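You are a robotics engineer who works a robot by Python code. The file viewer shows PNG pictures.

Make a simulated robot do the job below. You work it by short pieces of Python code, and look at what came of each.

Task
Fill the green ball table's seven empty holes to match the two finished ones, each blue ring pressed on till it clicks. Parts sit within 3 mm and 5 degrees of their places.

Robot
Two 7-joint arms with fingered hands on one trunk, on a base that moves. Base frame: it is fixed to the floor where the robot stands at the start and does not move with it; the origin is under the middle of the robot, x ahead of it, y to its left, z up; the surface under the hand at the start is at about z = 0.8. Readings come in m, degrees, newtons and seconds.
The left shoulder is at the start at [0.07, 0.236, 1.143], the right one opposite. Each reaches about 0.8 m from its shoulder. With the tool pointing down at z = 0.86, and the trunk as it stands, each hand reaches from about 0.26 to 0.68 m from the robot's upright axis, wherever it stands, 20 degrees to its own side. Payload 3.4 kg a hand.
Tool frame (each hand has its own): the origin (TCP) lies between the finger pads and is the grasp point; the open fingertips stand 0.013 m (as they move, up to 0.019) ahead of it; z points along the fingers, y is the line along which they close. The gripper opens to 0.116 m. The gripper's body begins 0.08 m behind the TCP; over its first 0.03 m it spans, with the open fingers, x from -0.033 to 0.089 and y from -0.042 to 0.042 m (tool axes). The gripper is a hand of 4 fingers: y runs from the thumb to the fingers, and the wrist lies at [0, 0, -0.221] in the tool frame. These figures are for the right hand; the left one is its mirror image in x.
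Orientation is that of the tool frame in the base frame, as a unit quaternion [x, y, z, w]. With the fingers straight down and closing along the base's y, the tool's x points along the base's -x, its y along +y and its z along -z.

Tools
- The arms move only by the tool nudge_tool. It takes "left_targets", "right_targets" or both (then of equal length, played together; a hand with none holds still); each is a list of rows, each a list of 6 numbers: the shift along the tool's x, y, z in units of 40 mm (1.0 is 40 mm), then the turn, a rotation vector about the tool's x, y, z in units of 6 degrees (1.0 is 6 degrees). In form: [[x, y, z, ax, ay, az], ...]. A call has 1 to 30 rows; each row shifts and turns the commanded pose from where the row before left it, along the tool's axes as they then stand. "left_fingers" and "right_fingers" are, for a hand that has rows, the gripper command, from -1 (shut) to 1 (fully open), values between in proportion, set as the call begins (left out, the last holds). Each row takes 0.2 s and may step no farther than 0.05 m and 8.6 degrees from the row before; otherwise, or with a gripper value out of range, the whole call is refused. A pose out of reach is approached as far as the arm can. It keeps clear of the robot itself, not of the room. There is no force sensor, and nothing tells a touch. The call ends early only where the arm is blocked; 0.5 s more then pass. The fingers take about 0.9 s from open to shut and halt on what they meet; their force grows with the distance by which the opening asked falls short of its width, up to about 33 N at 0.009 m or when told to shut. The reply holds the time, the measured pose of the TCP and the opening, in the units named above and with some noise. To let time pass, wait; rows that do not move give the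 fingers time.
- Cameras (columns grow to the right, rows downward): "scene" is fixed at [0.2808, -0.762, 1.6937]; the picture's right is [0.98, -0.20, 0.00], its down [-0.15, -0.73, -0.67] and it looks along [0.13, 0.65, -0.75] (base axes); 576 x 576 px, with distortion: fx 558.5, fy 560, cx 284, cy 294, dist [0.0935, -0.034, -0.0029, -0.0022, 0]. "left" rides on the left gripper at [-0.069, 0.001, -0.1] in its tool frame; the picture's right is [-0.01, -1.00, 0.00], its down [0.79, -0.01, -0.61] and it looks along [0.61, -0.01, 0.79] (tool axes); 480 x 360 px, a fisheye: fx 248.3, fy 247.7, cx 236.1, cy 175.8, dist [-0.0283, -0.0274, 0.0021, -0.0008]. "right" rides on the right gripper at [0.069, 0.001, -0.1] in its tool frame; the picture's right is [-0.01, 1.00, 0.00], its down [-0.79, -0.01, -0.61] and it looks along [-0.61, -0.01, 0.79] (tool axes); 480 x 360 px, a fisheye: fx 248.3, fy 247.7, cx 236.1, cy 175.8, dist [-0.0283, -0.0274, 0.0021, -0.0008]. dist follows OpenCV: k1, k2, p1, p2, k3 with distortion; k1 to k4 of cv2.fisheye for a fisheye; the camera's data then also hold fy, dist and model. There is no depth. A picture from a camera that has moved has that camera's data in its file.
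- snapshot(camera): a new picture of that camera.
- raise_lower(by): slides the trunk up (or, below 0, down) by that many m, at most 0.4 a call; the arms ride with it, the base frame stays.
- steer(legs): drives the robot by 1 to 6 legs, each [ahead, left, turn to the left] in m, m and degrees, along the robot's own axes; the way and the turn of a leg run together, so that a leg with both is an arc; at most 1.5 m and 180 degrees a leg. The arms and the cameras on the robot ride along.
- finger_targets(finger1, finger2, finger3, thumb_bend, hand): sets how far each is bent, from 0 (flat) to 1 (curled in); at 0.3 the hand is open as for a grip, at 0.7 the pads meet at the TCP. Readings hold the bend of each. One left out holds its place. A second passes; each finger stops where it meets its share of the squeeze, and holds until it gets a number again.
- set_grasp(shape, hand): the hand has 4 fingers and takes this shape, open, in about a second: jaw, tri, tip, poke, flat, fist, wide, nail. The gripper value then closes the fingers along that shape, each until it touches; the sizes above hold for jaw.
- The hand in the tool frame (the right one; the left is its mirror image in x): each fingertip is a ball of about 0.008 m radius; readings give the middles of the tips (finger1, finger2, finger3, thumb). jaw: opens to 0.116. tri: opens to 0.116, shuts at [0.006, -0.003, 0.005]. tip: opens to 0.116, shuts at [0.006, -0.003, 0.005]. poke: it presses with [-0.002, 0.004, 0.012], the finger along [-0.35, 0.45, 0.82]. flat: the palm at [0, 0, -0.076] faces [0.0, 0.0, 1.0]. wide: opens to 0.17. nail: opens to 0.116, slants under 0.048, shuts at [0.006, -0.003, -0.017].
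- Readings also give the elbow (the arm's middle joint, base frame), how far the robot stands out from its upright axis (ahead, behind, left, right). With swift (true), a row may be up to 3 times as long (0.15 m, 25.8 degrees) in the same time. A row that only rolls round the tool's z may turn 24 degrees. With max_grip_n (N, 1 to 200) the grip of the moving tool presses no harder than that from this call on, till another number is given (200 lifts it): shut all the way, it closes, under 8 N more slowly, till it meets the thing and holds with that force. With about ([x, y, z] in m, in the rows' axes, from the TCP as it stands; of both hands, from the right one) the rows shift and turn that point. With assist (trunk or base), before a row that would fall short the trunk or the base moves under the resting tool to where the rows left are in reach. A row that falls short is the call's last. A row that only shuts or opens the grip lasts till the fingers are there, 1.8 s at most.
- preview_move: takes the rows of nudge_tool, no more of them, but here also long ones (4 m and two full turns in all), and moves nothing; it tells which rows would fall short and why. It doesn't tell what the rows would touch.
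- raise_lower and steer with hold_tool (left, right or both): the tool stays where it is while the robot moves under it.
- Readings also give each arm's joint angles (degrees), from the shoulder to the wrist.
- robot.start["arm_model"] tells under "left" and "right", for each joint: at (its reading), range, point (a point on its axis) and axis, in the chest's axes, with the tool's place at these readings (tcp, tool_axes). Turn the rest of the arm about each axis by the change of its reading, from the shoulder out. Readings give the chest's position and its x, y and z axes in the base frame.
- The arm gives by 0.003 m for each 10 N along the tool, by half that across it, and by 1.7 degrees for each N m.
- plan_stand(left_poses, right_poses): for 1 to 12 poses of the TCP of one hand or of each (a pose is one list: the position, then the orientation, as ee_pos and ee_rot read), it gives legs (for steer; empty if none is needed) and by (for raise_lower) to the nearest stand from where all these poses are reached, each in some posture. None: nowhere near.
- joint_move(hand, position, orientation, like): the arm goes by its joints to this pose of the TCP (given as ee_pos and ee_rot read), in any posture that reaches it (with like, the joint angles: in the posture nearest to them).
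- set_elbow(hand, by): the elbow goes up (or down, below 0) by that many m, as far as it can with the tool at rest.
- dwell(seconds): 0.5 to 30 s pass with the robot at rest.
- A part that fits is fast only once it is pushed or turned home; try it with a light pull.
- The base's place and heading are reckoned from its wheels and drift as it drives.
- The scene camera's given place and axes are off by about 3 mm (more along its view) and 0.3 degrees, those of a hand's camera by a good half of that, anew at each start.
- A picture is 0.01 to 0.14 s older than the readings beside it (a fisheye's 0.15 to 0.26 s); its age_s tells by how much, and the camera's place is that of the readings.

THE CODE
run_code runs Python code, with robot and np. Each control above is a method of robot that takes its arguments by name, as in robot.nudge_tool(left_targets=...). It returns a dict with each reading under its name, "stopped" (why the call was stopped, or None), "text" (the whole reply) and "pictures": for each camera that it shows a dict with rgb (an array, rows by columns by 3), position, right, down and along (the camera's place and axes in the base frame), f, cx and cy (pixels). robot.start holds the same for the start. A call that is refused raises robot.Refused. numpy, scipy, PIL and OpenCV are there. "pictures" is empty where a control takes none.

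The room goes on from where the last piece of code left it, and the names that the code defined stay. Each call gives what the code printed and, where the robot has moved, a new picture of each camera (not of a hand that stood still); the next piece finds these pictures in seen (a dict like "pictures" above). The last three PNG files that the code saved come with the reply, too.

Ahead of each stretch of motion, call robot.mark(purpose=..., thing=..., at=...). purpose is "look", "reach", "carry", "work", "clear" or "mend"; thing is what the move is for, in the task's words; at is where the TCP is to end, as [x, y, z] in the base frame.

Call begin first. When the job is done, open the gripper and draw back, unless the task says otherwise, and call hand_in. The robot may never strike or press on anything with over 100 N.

Request:
begin()

```text
The code runs in /workdir/runs/start0.
time: 0.0
left_ee_pos: [0.3959, 0.2603, 1.0674]
left_ee_rot: [-0.001, 1.0, -0.001, 0.001]
left_grip_width: 0.1157
left_shape: jaw
left_bend: [0.3, 0.3, 0.3, 0.3]
left_fingertips: [[-0.0183, 0.0659, 0.0049], [0.0192, 0.0666, 0.005], [0.0189, -0.0666, 0.0052], [-0.0184, -0.0659, 0.0051]]
left_joint angles: [-16.2, 130.4, 30.8, 115.7, -51.3, 81.4, -50.4]
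left_elbow: [0.147, 0.4363, 1.3175]
right_ee_pos: [0.5549, -0.1284, 1.0606]
right_ee_rot: [0.001, 1.0, 0.0, 0.001]
right_grip_width: 0.1159
right_shape: jaw
right_bend: [0.3, 0.3, 0.3, 0.3]
right_fingertips: [[0.0194, 0.0653, 0.0046], [-0.0195, 0.0662, 0.0054], [-0.0186, -0.0657, 0.0048], [0.0187, -0.0664, 0.0047]]
right_joint angles: [92.7, 21.2, -67.1, 67.6, -97.2, 112.8, 135.5]
right_elbow: [0.3344, -0.3088, 1.1686]
trunk travel left (down, up): [-0.65, 0.29]
robot x, y, heading: [0.0022, 0.0011, 0.2]
stands out: [0.605, 0.263, 0.513, 0.386]
chest position: [0.004, 0.0004, 1.1436]
chest axes: [[1.0, 0.0, -0.0028], [0.0, 1.0, -0.0006], [0.0028, 0.0006, 1.0]]
at 0 s; pictures: scene, right, left
```

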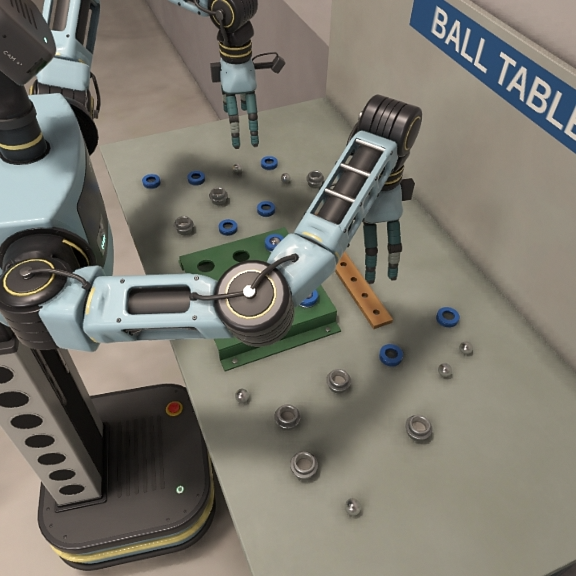

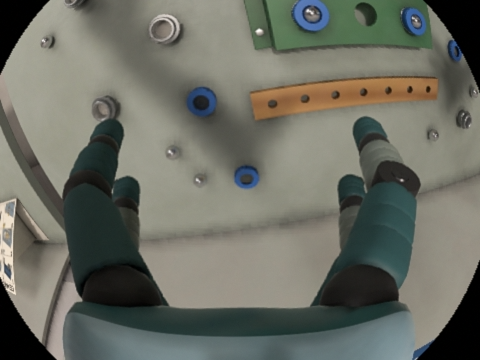

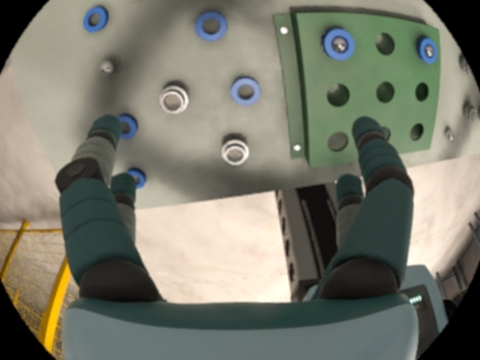

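```python
import cv2, json
from PIL import Image
st=robot.start
print({k:(v if k not in('pictures','text','arm_model') else '...') for k,v in st.items()})
for k,p in st['pictures'].items():
    print(k,{a:(b if a!='rgb' else b.shape) for a,b in p.items()})
print(st['arm_model'])
def save(img,name,s=2,box=None):
    if box is not None:
        x0,y0,x1,y1=box; img=img[y0:y1,x0:x1]
    im=cv2.resize(img,None,fx=s,fy=s,interpolation=cv2.INTER_CUBIC)
    Image.fromarray(im).save(name)
P0=st['pictures']
save(P0['scene']['rgb'],'s.png',3,(100,130,500,540))
save(P0['left']['rgb'],'l.png',3)
save(P0['right']['rgb'],'r.png',3)
```

```text
{'stopped': None, 'text': '...', 'time': 0.0, 'left_ee_pos': [0.3959, 0.2603, 1.0674], 'left_ee_rot': [-0.001, 1.0, -0.001, 0.001], 'left_grip_width': 0.1157, 'left_shape': 'jaw', 'left_bend': [0.3, 0.3, 0.3, 0.3], 'left_fingertips': [[-0.0183, 0.0659, 0.0049], [0.0192, 0.0666, 0.005], [0.0189, -0.0666, 0.0052], [-0.0184, -0.0659, 0.0051]], 'left_joint angles': [-16.2, 130.4, 30.8, 115.7, -51.3, 81.4, -50.4], 'left_elbow': [0.147, 0.4363, 1.3175], 'right_ee_pos': [0.5549, -0.1284, 1.0606], 'right_ee_rot': [0.001, 1.0, 0.0, 0.001], 'right_grip_width': 0.1159, 'right_shape': 'jaw', 'right_bend': [0.3, 0.3, 0.3, 0.3], 'right_fingertips': [[0.0194, 0.0653, 0.0046], [-0.0195, 0.0662, 0.0054], [-0.0186, -0.0657, 0.0048], [0.0187, -0.0664, 0.0047]], 'right_joint angles': [92.7, 21.2, -67.1, 67.6, -97.2, 112.8, 135.5], 'right_elbow': [0.3344, -0.3088, 1.1686], 'trunk travel left (down, up)': [-0.65, 0.29], 'robot x, y, heading': [0.0022, 0.0011, 0.2], 'stands out': [0.605, 0.263, 0.513, 0.386], 'chest position': [0.004, 0.0004, 1.1436], 'chest axes': [[1.0, 0.0, -0.0028], [0.0, 1.0, -0.0006], [0.0028, 0.0006, 1.0]], 'pictures': '...', 'arm_model': '...'}
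scene {'position': array([ 0.2808, -0.762 ,  1.6937]), 'right': array([ 0.9794, -0.2019,  0.    ]), 'down': array([-0.1506, -0.7304, -0.6663]), 'along': array([ 0.1345,  0.6525, -0.7457]), 'f': 558.5, 'cx': 284.0, 'cy': 294.0, 'fy': 560.0, 'dist': array([ 0.0935, -0.034 , -0.0029, -0.0022,  0.    ]), 'model': 'radial', 'age_s': 0.072, 'rgb': (576, 576, 3)}
right {'position': array([ 0.4848, -0.1281,  1.1595]), 'right': array([ 0.0099,  0.9999, -0.0013]), 'down': array([ 0.7944, -0.0071,  0.6074]), 'along': array([ 0.6074, -0.0071, -0.7943]), 'f': 248.3, 'cx': 236.1, 'cy': 175.8, 'fy': 247.7, 'dist': array([-0.0283, -0.0274,  0.0021, -0.0008]), 'model': 'fisheye', 'age_s': 0.223, 'rgb': (360, 480, 3)}
left {'position': array([0.4667, 0.2595, 1.1681]), 'right': array([ 1.180e-02, -9.999e-01,  6.000e-04]), 'down': array([-0.7937, -0.009 ,  0.6083]), 'along': array([-0.6082, -0.0078, -0.7937]), 'f': 248.3, 'cx': 236.1, 'cy': 175.8, 'fy': 247.7, 'dist': array([-0.0283, -0.0274,  0.0021, -0.0008]), 'model': 'fisheye', 'age_s': 0.204, 'rgb': (360, 480, 3)}
{'left': {'at': [-16.15, 130.4, 30.81, 115.68, -51.29, 81.42, -50.41], 'range': [[-66.0, 170.0], [-23.0, 147.0], [-147.0, 147.0], [2.0, 144.0], [-164.0, 164.0], [-115.0, 115.0], [-172.0, 172.0]], 'point': [[0.0668, 0.1685, 0.0004], [0.0668, 0.2354, 0.0004], [0.0814, 0.2979, 0.0516], [0.1424, 0.4341, 0.1749], [0.2327, 0.3885, 0.1786], [0.3903, 0.2587, 0.1485], [0.3906, 0.2587, 0.0935]], 'axis': [[0.0, -1.0, -0.0006], [0.9613, 0.0002, -0.2755], [-0.1786, -0.7611, -0.6236], [0.3123, 0.5571, -0.7695], [-0.7635, 0.6291, 0.1457], [0.6363, 0.7714, 0.0041], [-0.0053, -0.0009, 1.0]], 'slides': [False, False, False, False, False, False, False], 'tcp': [0.3915, 0.2588, -0.0729], 'tool_axes': [[-1.0, -0.0012, -0.0053], [-0.0012, 1.0, 0.0008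], [0.0053, 0.0009, -1.0]]}, 'right': {'at': [92.69, 21.16, -67.1, 67.6, -97.24, 112.84, 135.53], 'range': [[-66.0, 170.0], [-23.0, 147.0], [-147.0, 147.0], [2.0, 144.0], [-164.0, 164.0], [-115.0, 115.0], [-172.0, 172.0]], 'point': [[0.0668, -0.1699, 0.0002], [0.0668, -0.2368, 0.0001], [0.1432, -0.2664, 0.0039], [0.3305, -0.3109, 0.0244], [0.4143, -0.2661, 0.0593], [0.5473, -0.1306, 0.1404], [0.5476, -0.1306, 0.0854]], 'axis': [[0.0, -1.0, -0.0006], [0.0498, 0.0006, -0.9988], [0.9314, -0.361, 0.0462], [-0.1862, -0.3635, 0.9128], [0.6441, 0.6564, 0.3928], [-0.7125, 0.7016, -0.004], [0.0063, 0.0008, -1.0]], 'slides': [False, False, False, False, False, False, False], 'tcp': [0.5487, -0.1305, -0.081], 'tool_axes': [[-1.0, 0.0015, -0.0063], [0.0015, 1.0, 0.0008], [0.0063, 0.0008, -1.0]]}}
at 0 s; pictures: s.png, l.png, r.png
```

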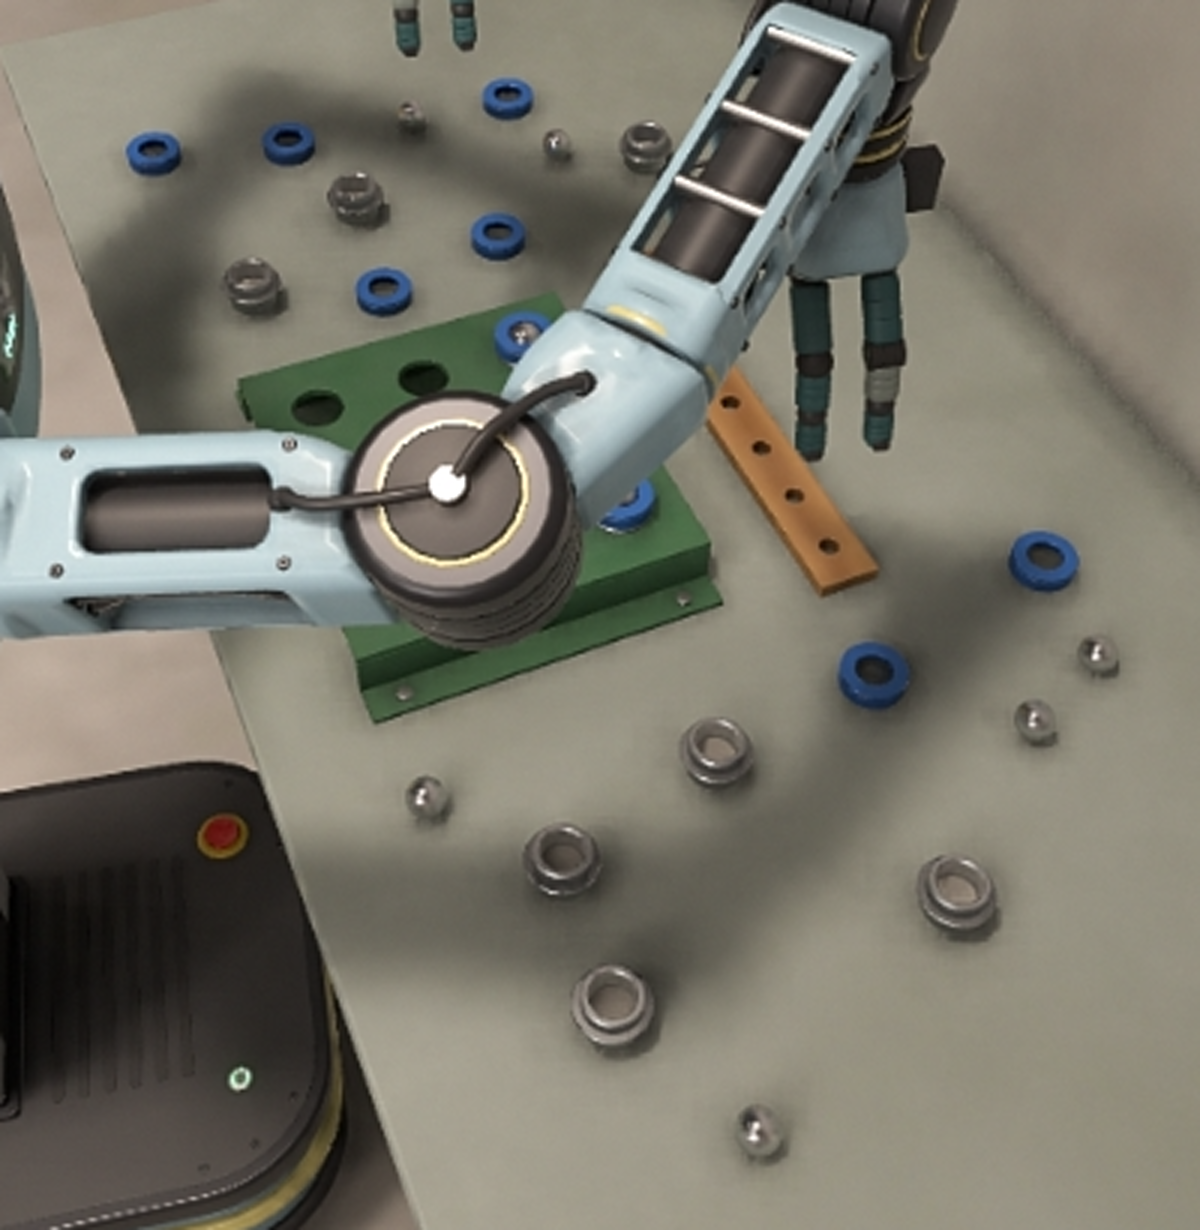

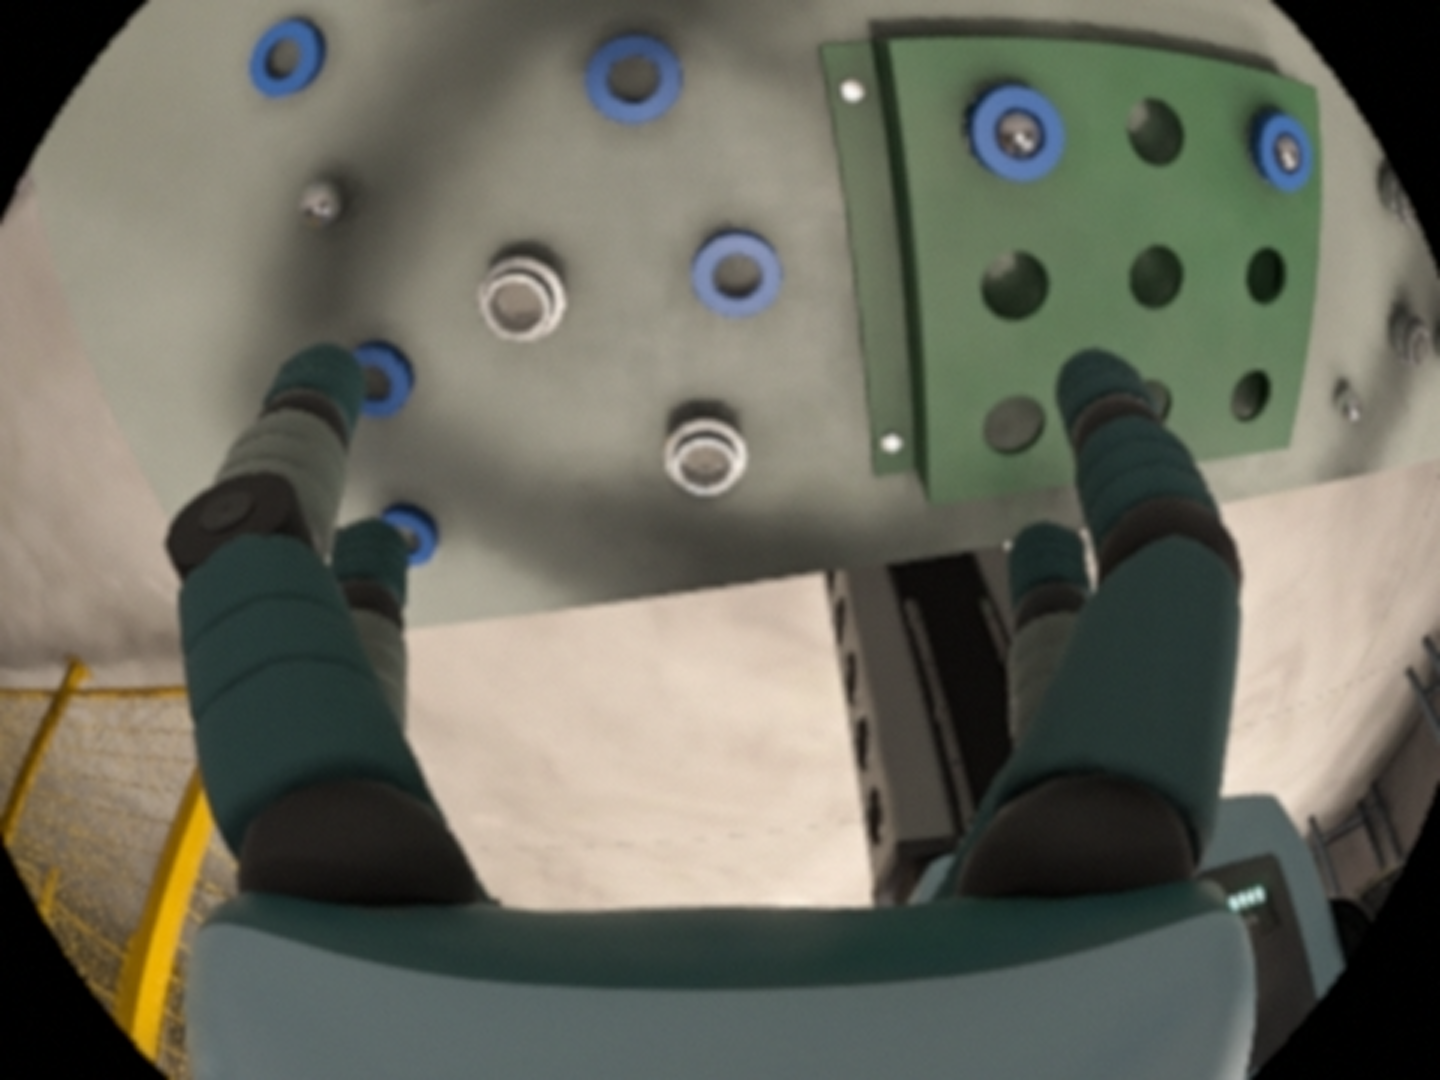

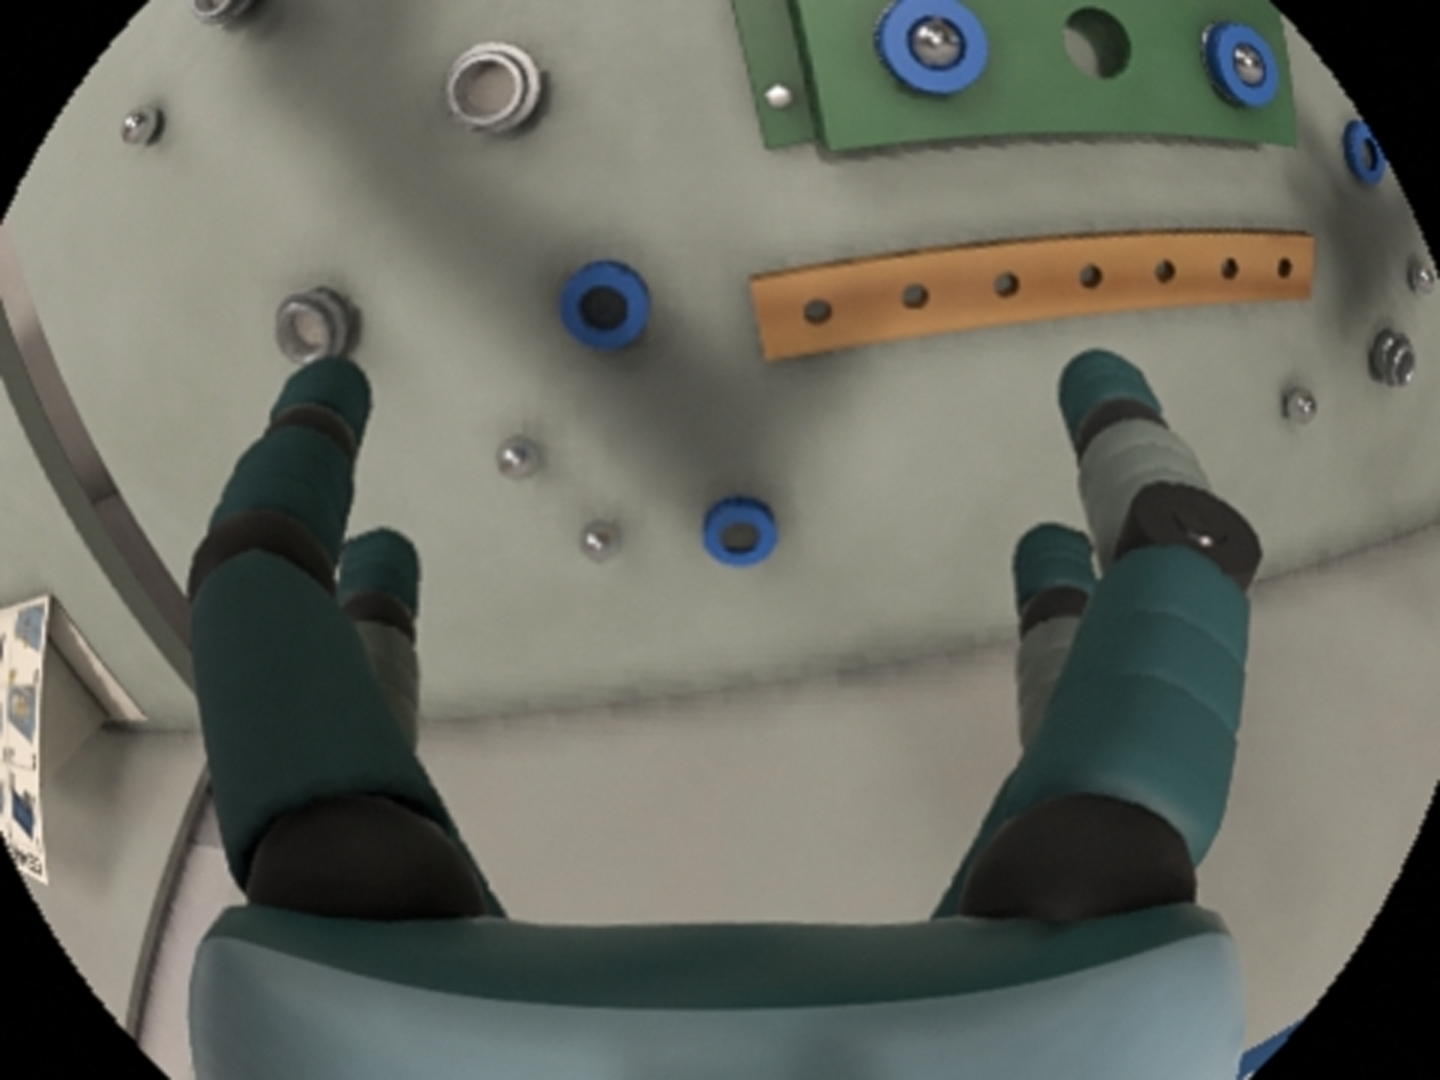

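```python
from scipy.spatial.transform import Rotation as Rot
from scipy.optimize import least_squares
def snap(cam,n=1):
    ims=[];ps=[]
    for i in range(n):
        r=robot.snapshot(camera=cam); p=r['pictures'][cam]; ims.append(p['rgb'].astype(np.float32)); ps.append(p)
    q=dict(ps[-1]); q['rgbf']=np.mean(ims,0); q['rgb']=np.clip(q['rgbf']+.5,0,255).astype(np.uint8)
    for k in('position','right','down','along'): q[k]=np.mean([p[k] for p in ps],0)
    q['r']=r
    return q
def camR(p):
    R=np.array([p['right'],p['down'],p['along']]).T
    u,s,vt=np.linalg.svd(R); return u@vt
def Kof(p): return np.array([[p['f'],0,p['cx']],[0,p['fy'],p['cy']],[0,0,1.]])
def proj(p,X):
    X=np.atleast_2d(np.array(X,float)); c=(X-p['position'])@camR(p)
    if p['model']=='fisheye':
        r=np.hypot(c[:,0],c[:,1]); th=np.arctan2(r,c[:,2]); k=p['dist']
        td=th*(1+k[0]*th**2+k[1]*th**4+k[2]*th**6+k[3]*th**8)
        s=td/np.maximum(r,1e-12)
        return np.c_[p['f']*c[:,0]*s+p['cx'],p['fy']*c[:,1]*s+p['cy']]
    x=c[:,0]/c[:,2];y=c[:,1]/c[:,2];r2=x*x+y*y;k1,k2,p1,p2,k3=p['dist']
    d=1+k1*r2+k2*r2**2+k3*r2**3
    return np.c_[p['f']*(x*d+2*p1*x*y+p2*(r2+2*x*x))+p['cx'],p['fy']*(y*d+p1*(r2+2*y*y)+2*p2*x*y)+p['cy']]
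def ray(p,uv):
    uv=np.atleast_2d(np.array(uv,float))
    if p['model']=='fisheye':
        x=(uv[:,0]-p['cx'])/p['f'];y=(uv[:,1]-p['cy'])/p['fy'];td=np.hypot(x,y);th=td.copy();k=p['dist']
        for i in range(20):
            f=th*(1+k[0]*th**2+k[1]*th**4+k[2]*th**6+k[3]*th**8)-td
            th=th-f/(1+3*k[0]*th**2+5*k[1]*th**4+7*k[2]*th**6+9*k[3]*th**8)
        s=np.sin(th)/np.maximum(td,1e-12); c=np.c_[x*s,y*s,np.cos(th)]
    else:
        n=cv2.undistortPoints(uv.reshape(-1,1,2),Kof(p),np.array(p['dist'])).reshape(-1,2); c=np.c_[n,np.ones(len(n))]
    d=c@camR(p).T; return d/np.linalg.norm(d,axis=1,keepdims=True)
def onz(p,uv,z):
    d=ray(p,uv); t=(z-p['position'][2])/d[:,2]; return p['position']+d*t[:,None]
def tri(obs):
    A=np.zeros((3,3));b=np.zeros(3)
    for p,uv in obs:
        d=ray(p,uv)[0];M=np.eye(3)-np.outer(d,d);A+=M;b+=M@p['position']
    X=np.linalg.solve(A,b); return X,[np.round(proj(p,X)[0]-uv,1) for p,uv in obs]
def ortho(p,z,x0,x1,y0,y1,res=0.0005):
    # picture: up = +x, left = +y
    xs=np.arange(x1,x0,-res);ys=np.arange(y1,y0,-res)
    Y,X=np.meshgrid(ys,xs);uv=proj(p,np.c_[X.ravel(),Y.ravel(),np.full(X.size,z)])
    return cv2.remap(p['rgb'],uv[:,0].reshape(X.shape).astype(np.float32),uv[:,1].reshape(X.shape).astype(np.float32),cv2.INTER_CUBIC)
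S0=snap('scene',8);L0=snap('left',8);R0=snap('right',8)
print(L0['r']['text'])
save(R0['rgb'],'a.png',8,(0,185,60,305))
save(S0['rgb'],'b.png',7,(220,295,490,480))
save(R0['rgb'],'c.png',6,(130,0,350,130))
```

```text
taken
at 0 s; pictures: a.png, b.png, c.png
```

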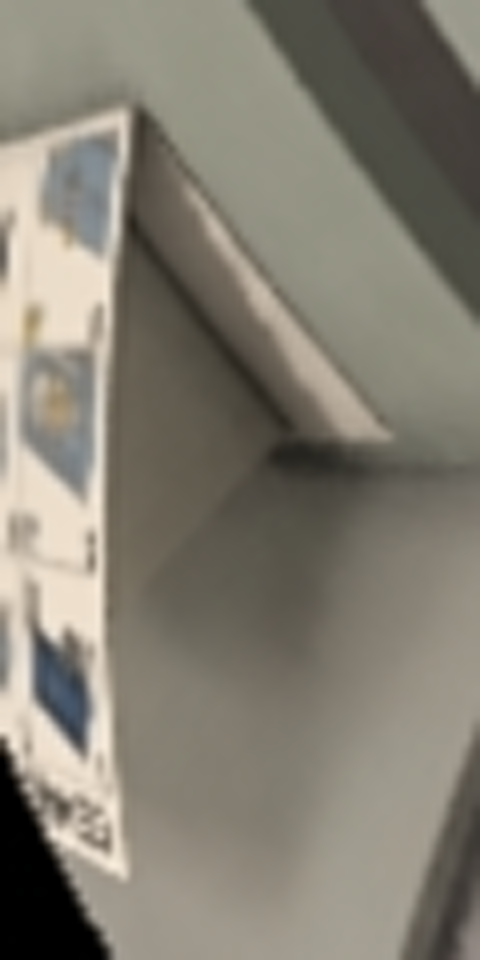

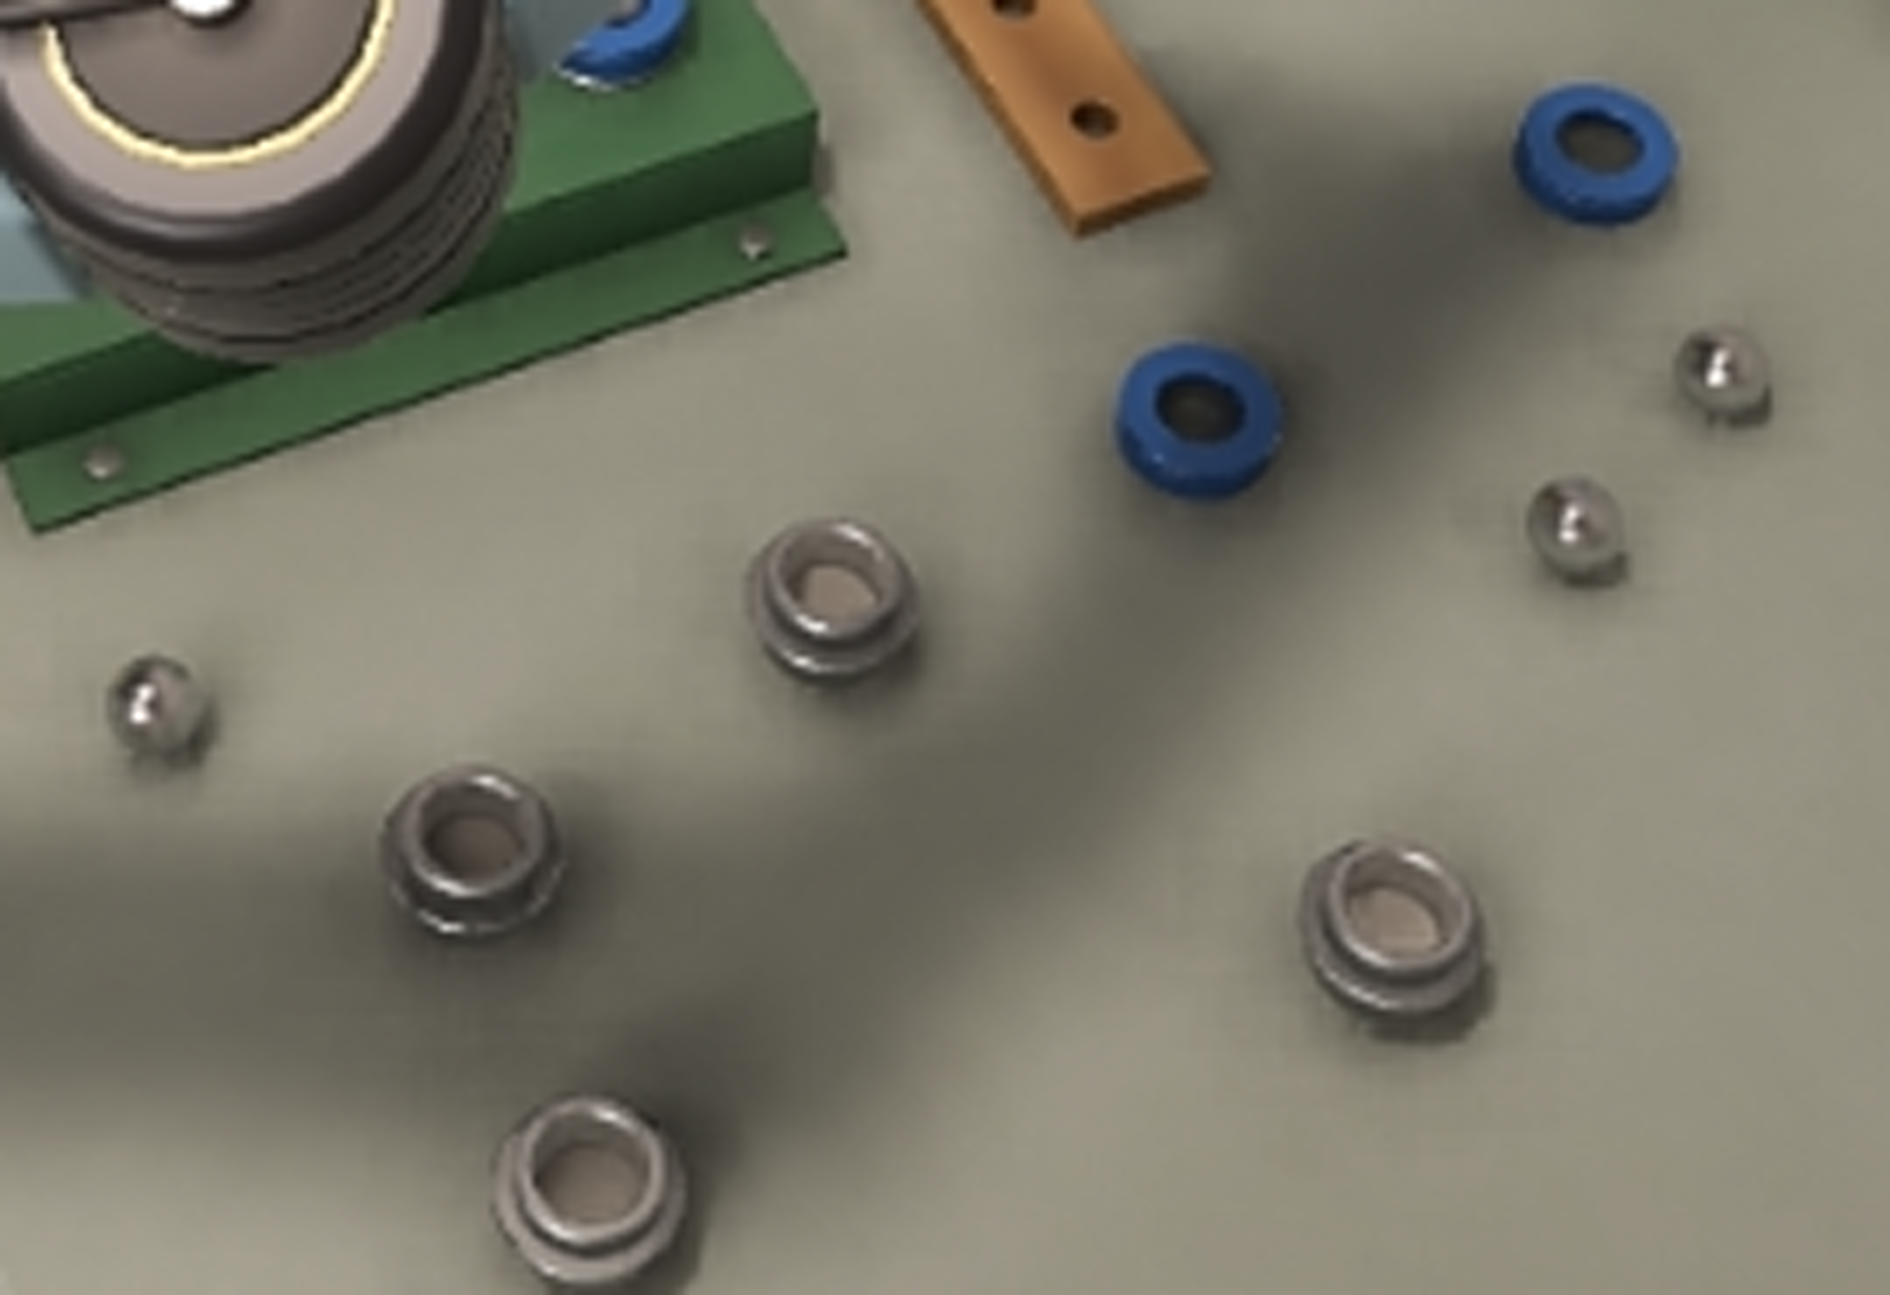

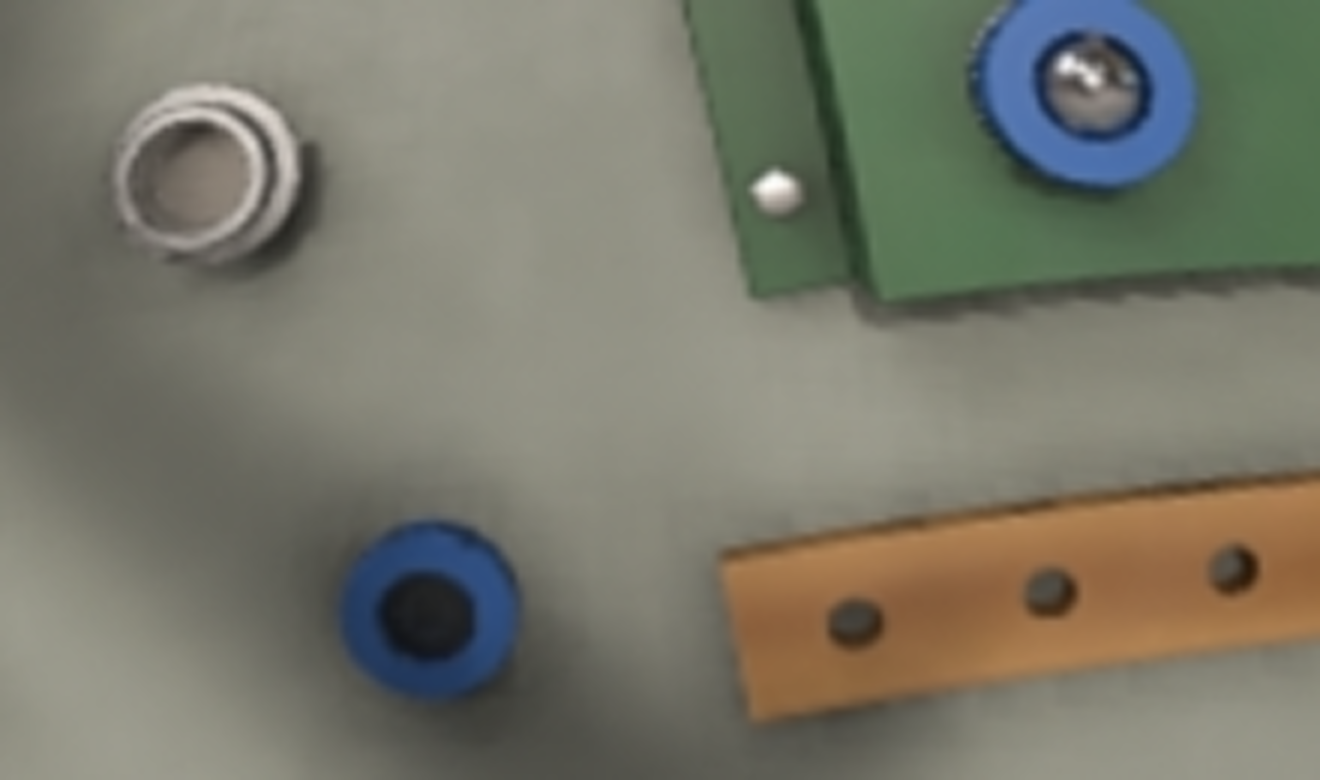

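```python
def s3(u,v): return (100+(u+.5)/3-.5,130+(v+.5)/3-.5)
def h3(u,v): return ((u+.5)/3-.5,(v+.5)/3-.5)
T={
'ringA':[(S0,s3(384,286)),(L0,h3(737,275))],
'ringB':[(S0,s3(498,232)),(L0,h3(633,80)),(R0,h3(1368,153))],
'ringC':[(S0,s3(508,93)),(L0,h3(286,58))],
'ringD':[(S0,s3(288,139)),(L0,h3(372,381))],
'ringF':[(S0,s3(874,670)),(R0,h3(604,307))],
'ringG':[(S0,s3(1045,556)),(R0,h3(740,535))],
'ball1':[(S0,s3(410,115)),(L0,h3(320,201))],
'ball2':[(S0,s3(556,144)),(R0,h3(1420,276))],
'ball3':[(S0,s3(1098,653)),(R0,h3(599,540))],
'ball4':[(S0,s3(1035,720)),(R0,h3(517,457))],
'ball5':[(S0,s3(760,1130)),(R0,h3(140,126))],
'ball6':[(S0,s3(428,797)),(L0,h3(1349,402))],
'cupA':[(S0,s3(252,273)),(L0,h3(705,461))],
'cupB':[(S0,s3(355,187)),(L0,h3(517,303))],
'cupC':[(S0,s3(717,741)),(R0,h3(485,89))],
'screw1':[(S0,s3(684,599)),(R0,h3(778,96))],
'h00':[(S0,s3(318,407)),(L0,h3(1015,424))],
'h10':[(S0,s3(423,377)),(L0,h3(1015,285))],
'done1':[(S0,s3(523,335)),(L0,h3(1018,135)),(R0,h3(1247,65))],
'done2':[(L0,h3(1288,153)),(R0,h3(936,43))],
'h21':[(L0,h3(1155,131)),(R0,h3(1096,42))],
'rack1':[(S0,s3(828,546)),(R0,h3(817,311))],
'corner':[(S0,s3(722,602)),(R0,h3(765,149))],
}
for k,o in T.items():
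    X,e=tri(o);print(k,np.round(X,4),e)
ims=[ortho(p,0.81,0.2,0.8,-0.5,0.6,0.0007) for p in (S0,L0,R0)]
for i,im in enumerate(ims): Image.fromarray(im).save(f'o{i}.png')
```

```text
ringA [0.3533 0.2446 0.8169] [array([0.2, 0.1]), array([-0.1,  0.3])]
ringB [0.4513 0.2932 0.8155] [array([-0.6,  0.1]), array([0.3, 0.7]), array([0.1, 1.1])]
ringC [0.4938 0.4691 0.8218] [array([-0.2, -0. ]), array([ 0.1, -0.4])]
ringD [0.2992 0.4467 0.8169] [array([0.2, 0.1]), array([-0.1,  0.3])]
ringF [ 0.6114 -0.1818  0.8125] [array([ 0.1, -0. ]), array([-0. , -0.2])]
ringG [ 0.7564 -0.1131  0.8106] [array([ 0.1, -0.1]), array([-0. , -0.1])]
ball1 [0.407  0.4595 0.8173] [array([0.5, 0.2]), array([-0.3,  0.8])]
ball2 [0.5184 0.3814 0.8257] [array([-0.3,  0.7]), array([0.5, 0.8])]
ball3 [ 0.757  -0.1973  0.8129] [array([ 0.3, -0.3]), array([-0.1, -0.4])]
ball4 [ 0.6972 -0.2383  0.8133] [array([ 0.4, -0.2]), array([-0.1, -0.5])]
ball5 [ 0.4569 -0.4502  0.8147] [array([ 0.8, -0. ]), array([ 0.1, -0.7])]
ball6 [ 0.3176 -0.2184  0.8139] [array([1. , 0.1]), array([-0.3,  0.7])]
cupA [0.2545 0.2594 0.8337] [array([0.4, 0.2]), array([-0.2,  0.5])]
cupB [0.3457 0.3511 0.8326] [array([0.2, 0.1]), array([-0.1,  0.3])]
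cupC [ 0.4939 -0.2257  0.8315] [array([ 0.3, -0. ]), array([ 0.1, -0.4])]
screw1 [ 0.5071 -0.0978  0.8079] [array([-0.2, -0. ]), array([-0.1,  0.3])]
h00 [0.2881 0.0953 0.8431] [array([0.5, 0.2]), array([-0.3,  0.7])]
h10 [0.3657 0.1114 0.8426] [array([0.4, 0.1]), array([-0.2,  0.6])]
done1 [0.4417 0.1266 0.8568] [array([ 0. , -0.3]), array([-0.1,  0.8]), array([-0.4,  0.4])]
done2 [ 0.4763 -0.0393  0.859 ] [array([-0.1,  0.9]), array([0. , 1.1])]
h21 [0.459  0.0437 0.8411] [array([-0. ,  1.2]), array([-0. ,  1.3])]
rack1 [ 0.6146 -0.0765  0.8125] [array([ 0.1, -0. ]), array([ 0. , -0.1])]
corner [ 0.5332 -0.103   0.8046] [array([ 0.3, -0. ]), array([ 0.1, -0.3])]
at 0 s; pictures: o0.png, o1.png, o2.png
```

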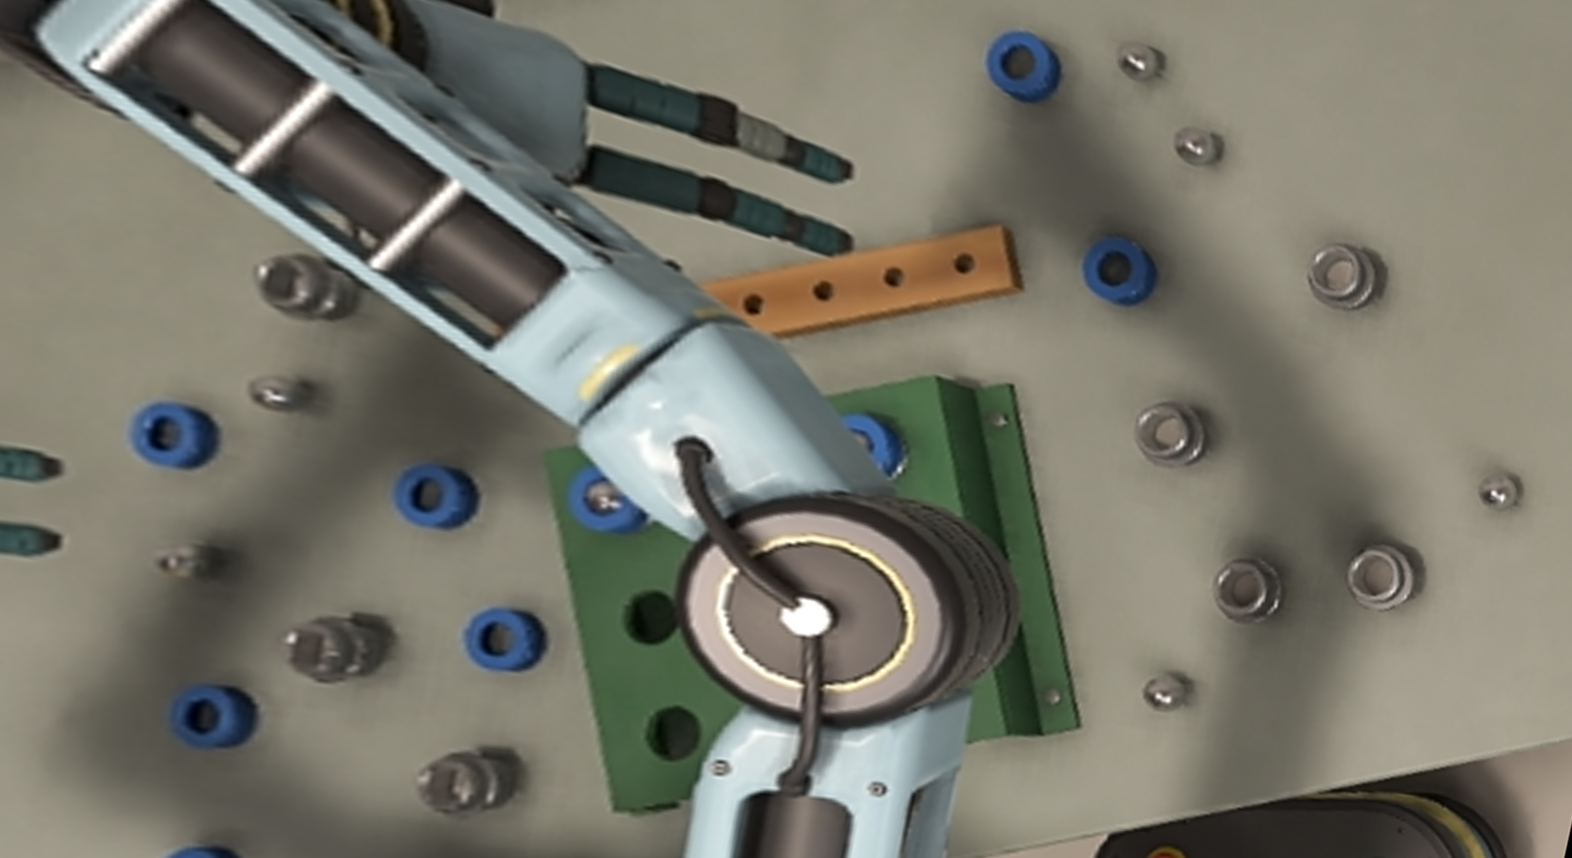

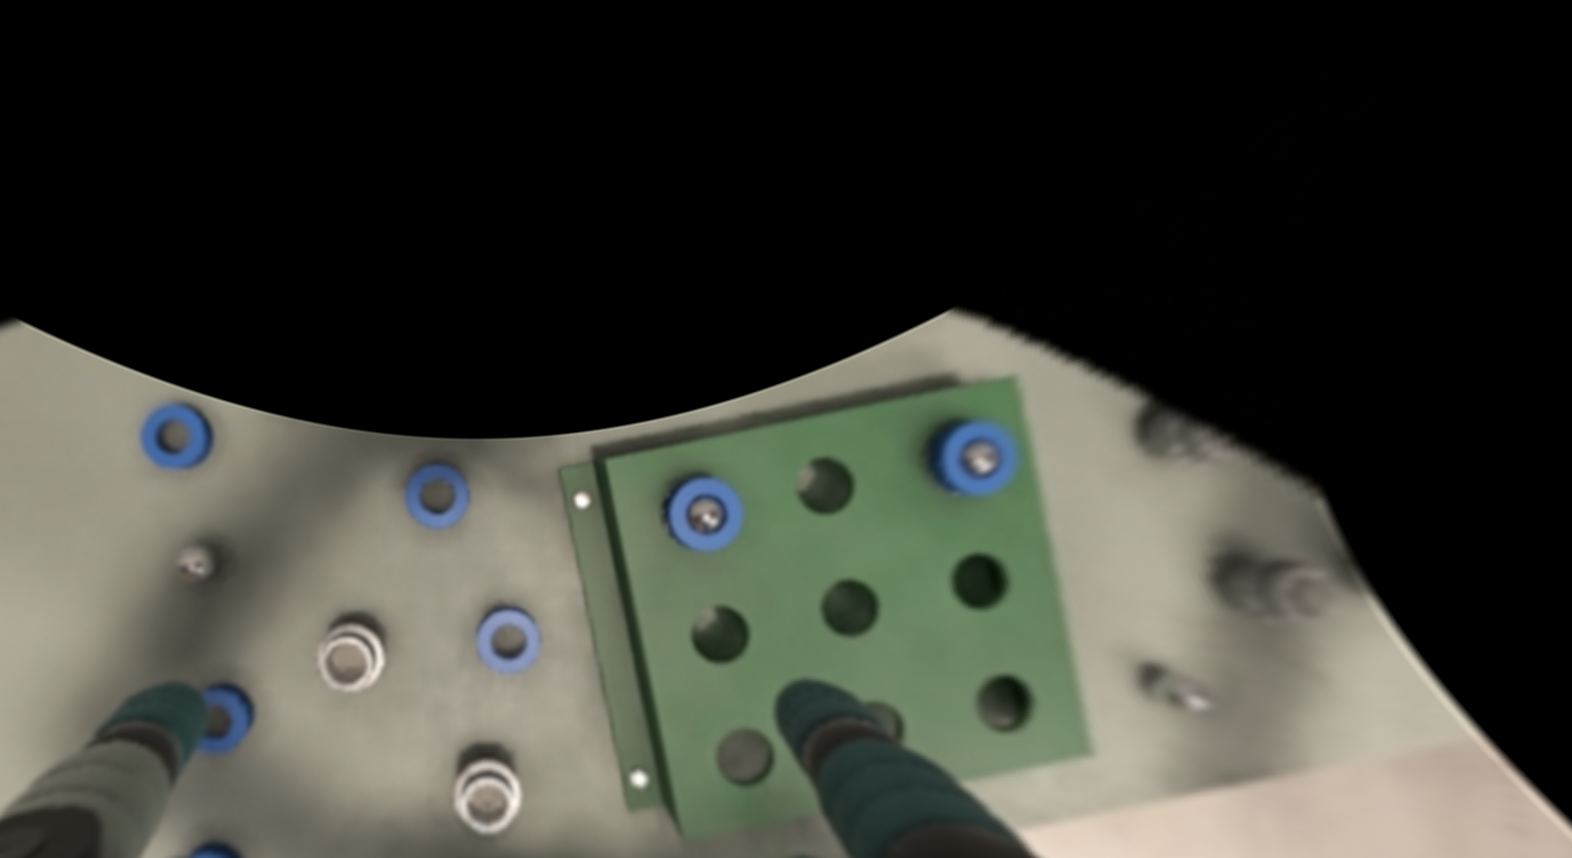

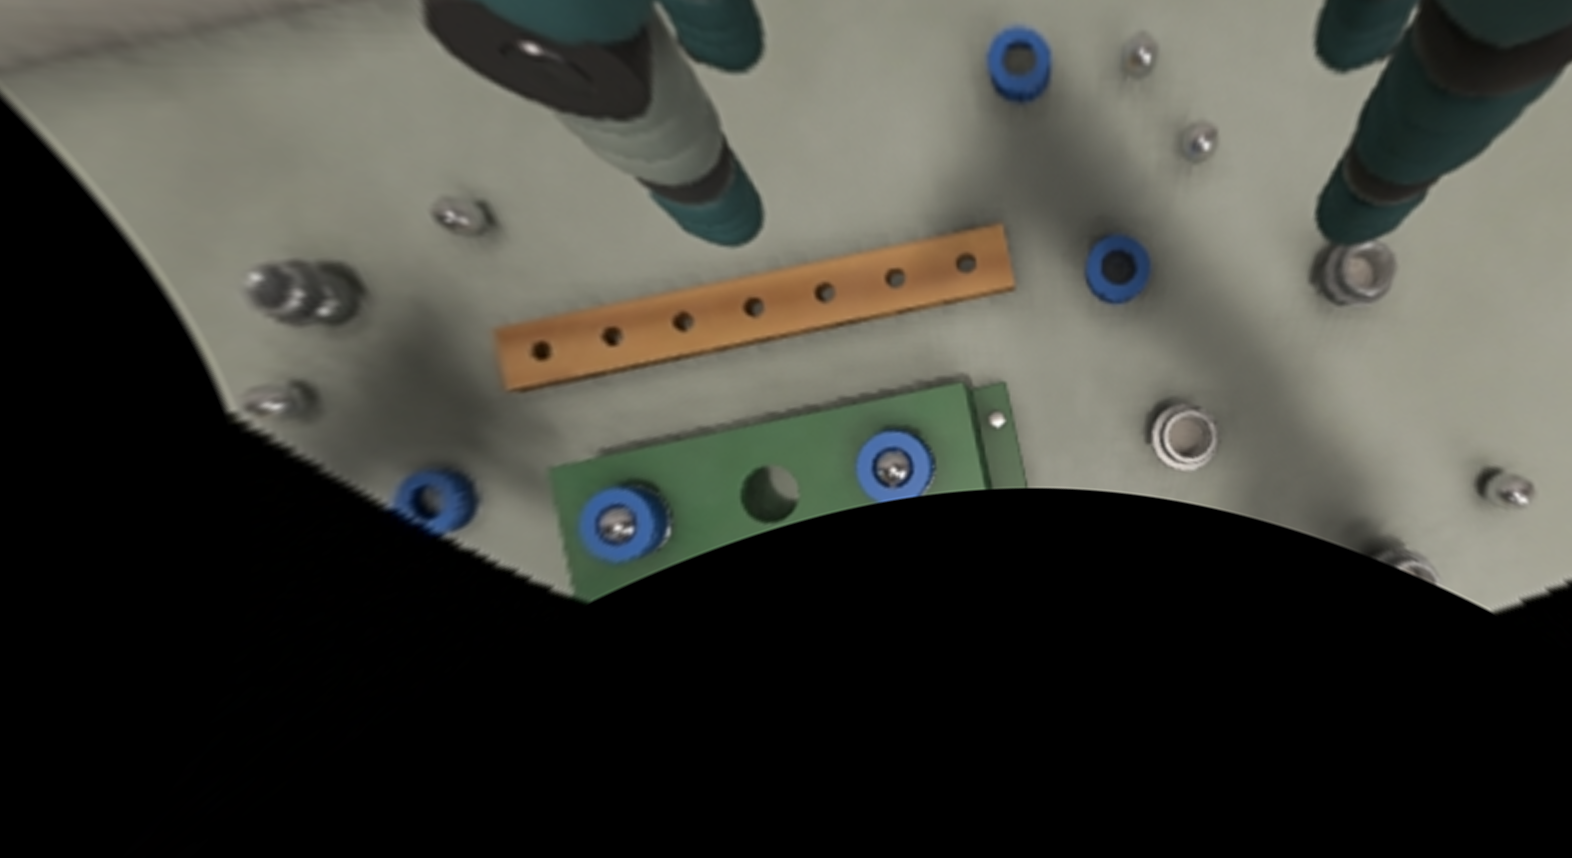

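```python
def view(p,X,half=0.04,n=400,up=(0,0,1)):
    # virtual pinhole view aimed at X
    X=np.array(X,float);d=X-p['position'];D=np.linalg.norm(d);d/=D
    r=np.cross(d,up);
    if np.linalg.norm(r)<1e-3: r=np.cross(d,(1,0,0))
    r/=np.linalg.norm(r);dn=np.cross(d,r)
    a=np.linspace(-half,half,n);A,B=np.meshgrid(a,a)
    pts=X+A.ravel()[:,None]*r+B.ravel()[:,None]*dn
    uv=proj(p,pts)
    im=cv2.remap(p['rgb'],uv[:,0].reshape(n,n).astype(np.float32),uv[:,1].reshape(n,n).astype(np.float32),cv2.INTER_CUBIC)
    def f(P):
        P=np.atleast_2d(P)-p['position'];t=D/(P@d);return np.c_[((P@r)*t+half)/(2*half)*(n-1),((P@dn)*t+half)/(2*half)*(n-1)]
    return im,f
def grid(ims,c,name):
    while len(ims)%c: ims.append(np.zeros_like(ims[0]))
    Image.fromarray(np.vstack([np.hstack(ims[i:i+c]) for i in range(0,len(ims),c)])).save(name)
ims=[view(p,X)[0] for p,X in [(S0,(0.2545,0.2594,0.818)),(S0,(0.3457,0.3511,0.818)),(S0,(0.4939,-0.2257,0.818)),(L0,(0.2545,0.2594,0.818)),
 (L0,(0.3457,0.3511,0.818)),(R0,(0.4939,-0.2257,0.818)),(R0,(0.60,0.37,0.818)),(R0,(0.607,-0.34,0.818)),
 (S0,(0.3533,0.2446,0.81)),(S0,(0.7564,-0.1131,0.807)),(R0,(0.4417,0.1266,0.85)),(S0,(0.4763,-0.0393,0.85))]]
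grid(ims,4,'a.png')
```

```text
at 0 s; pictures: a.png
```

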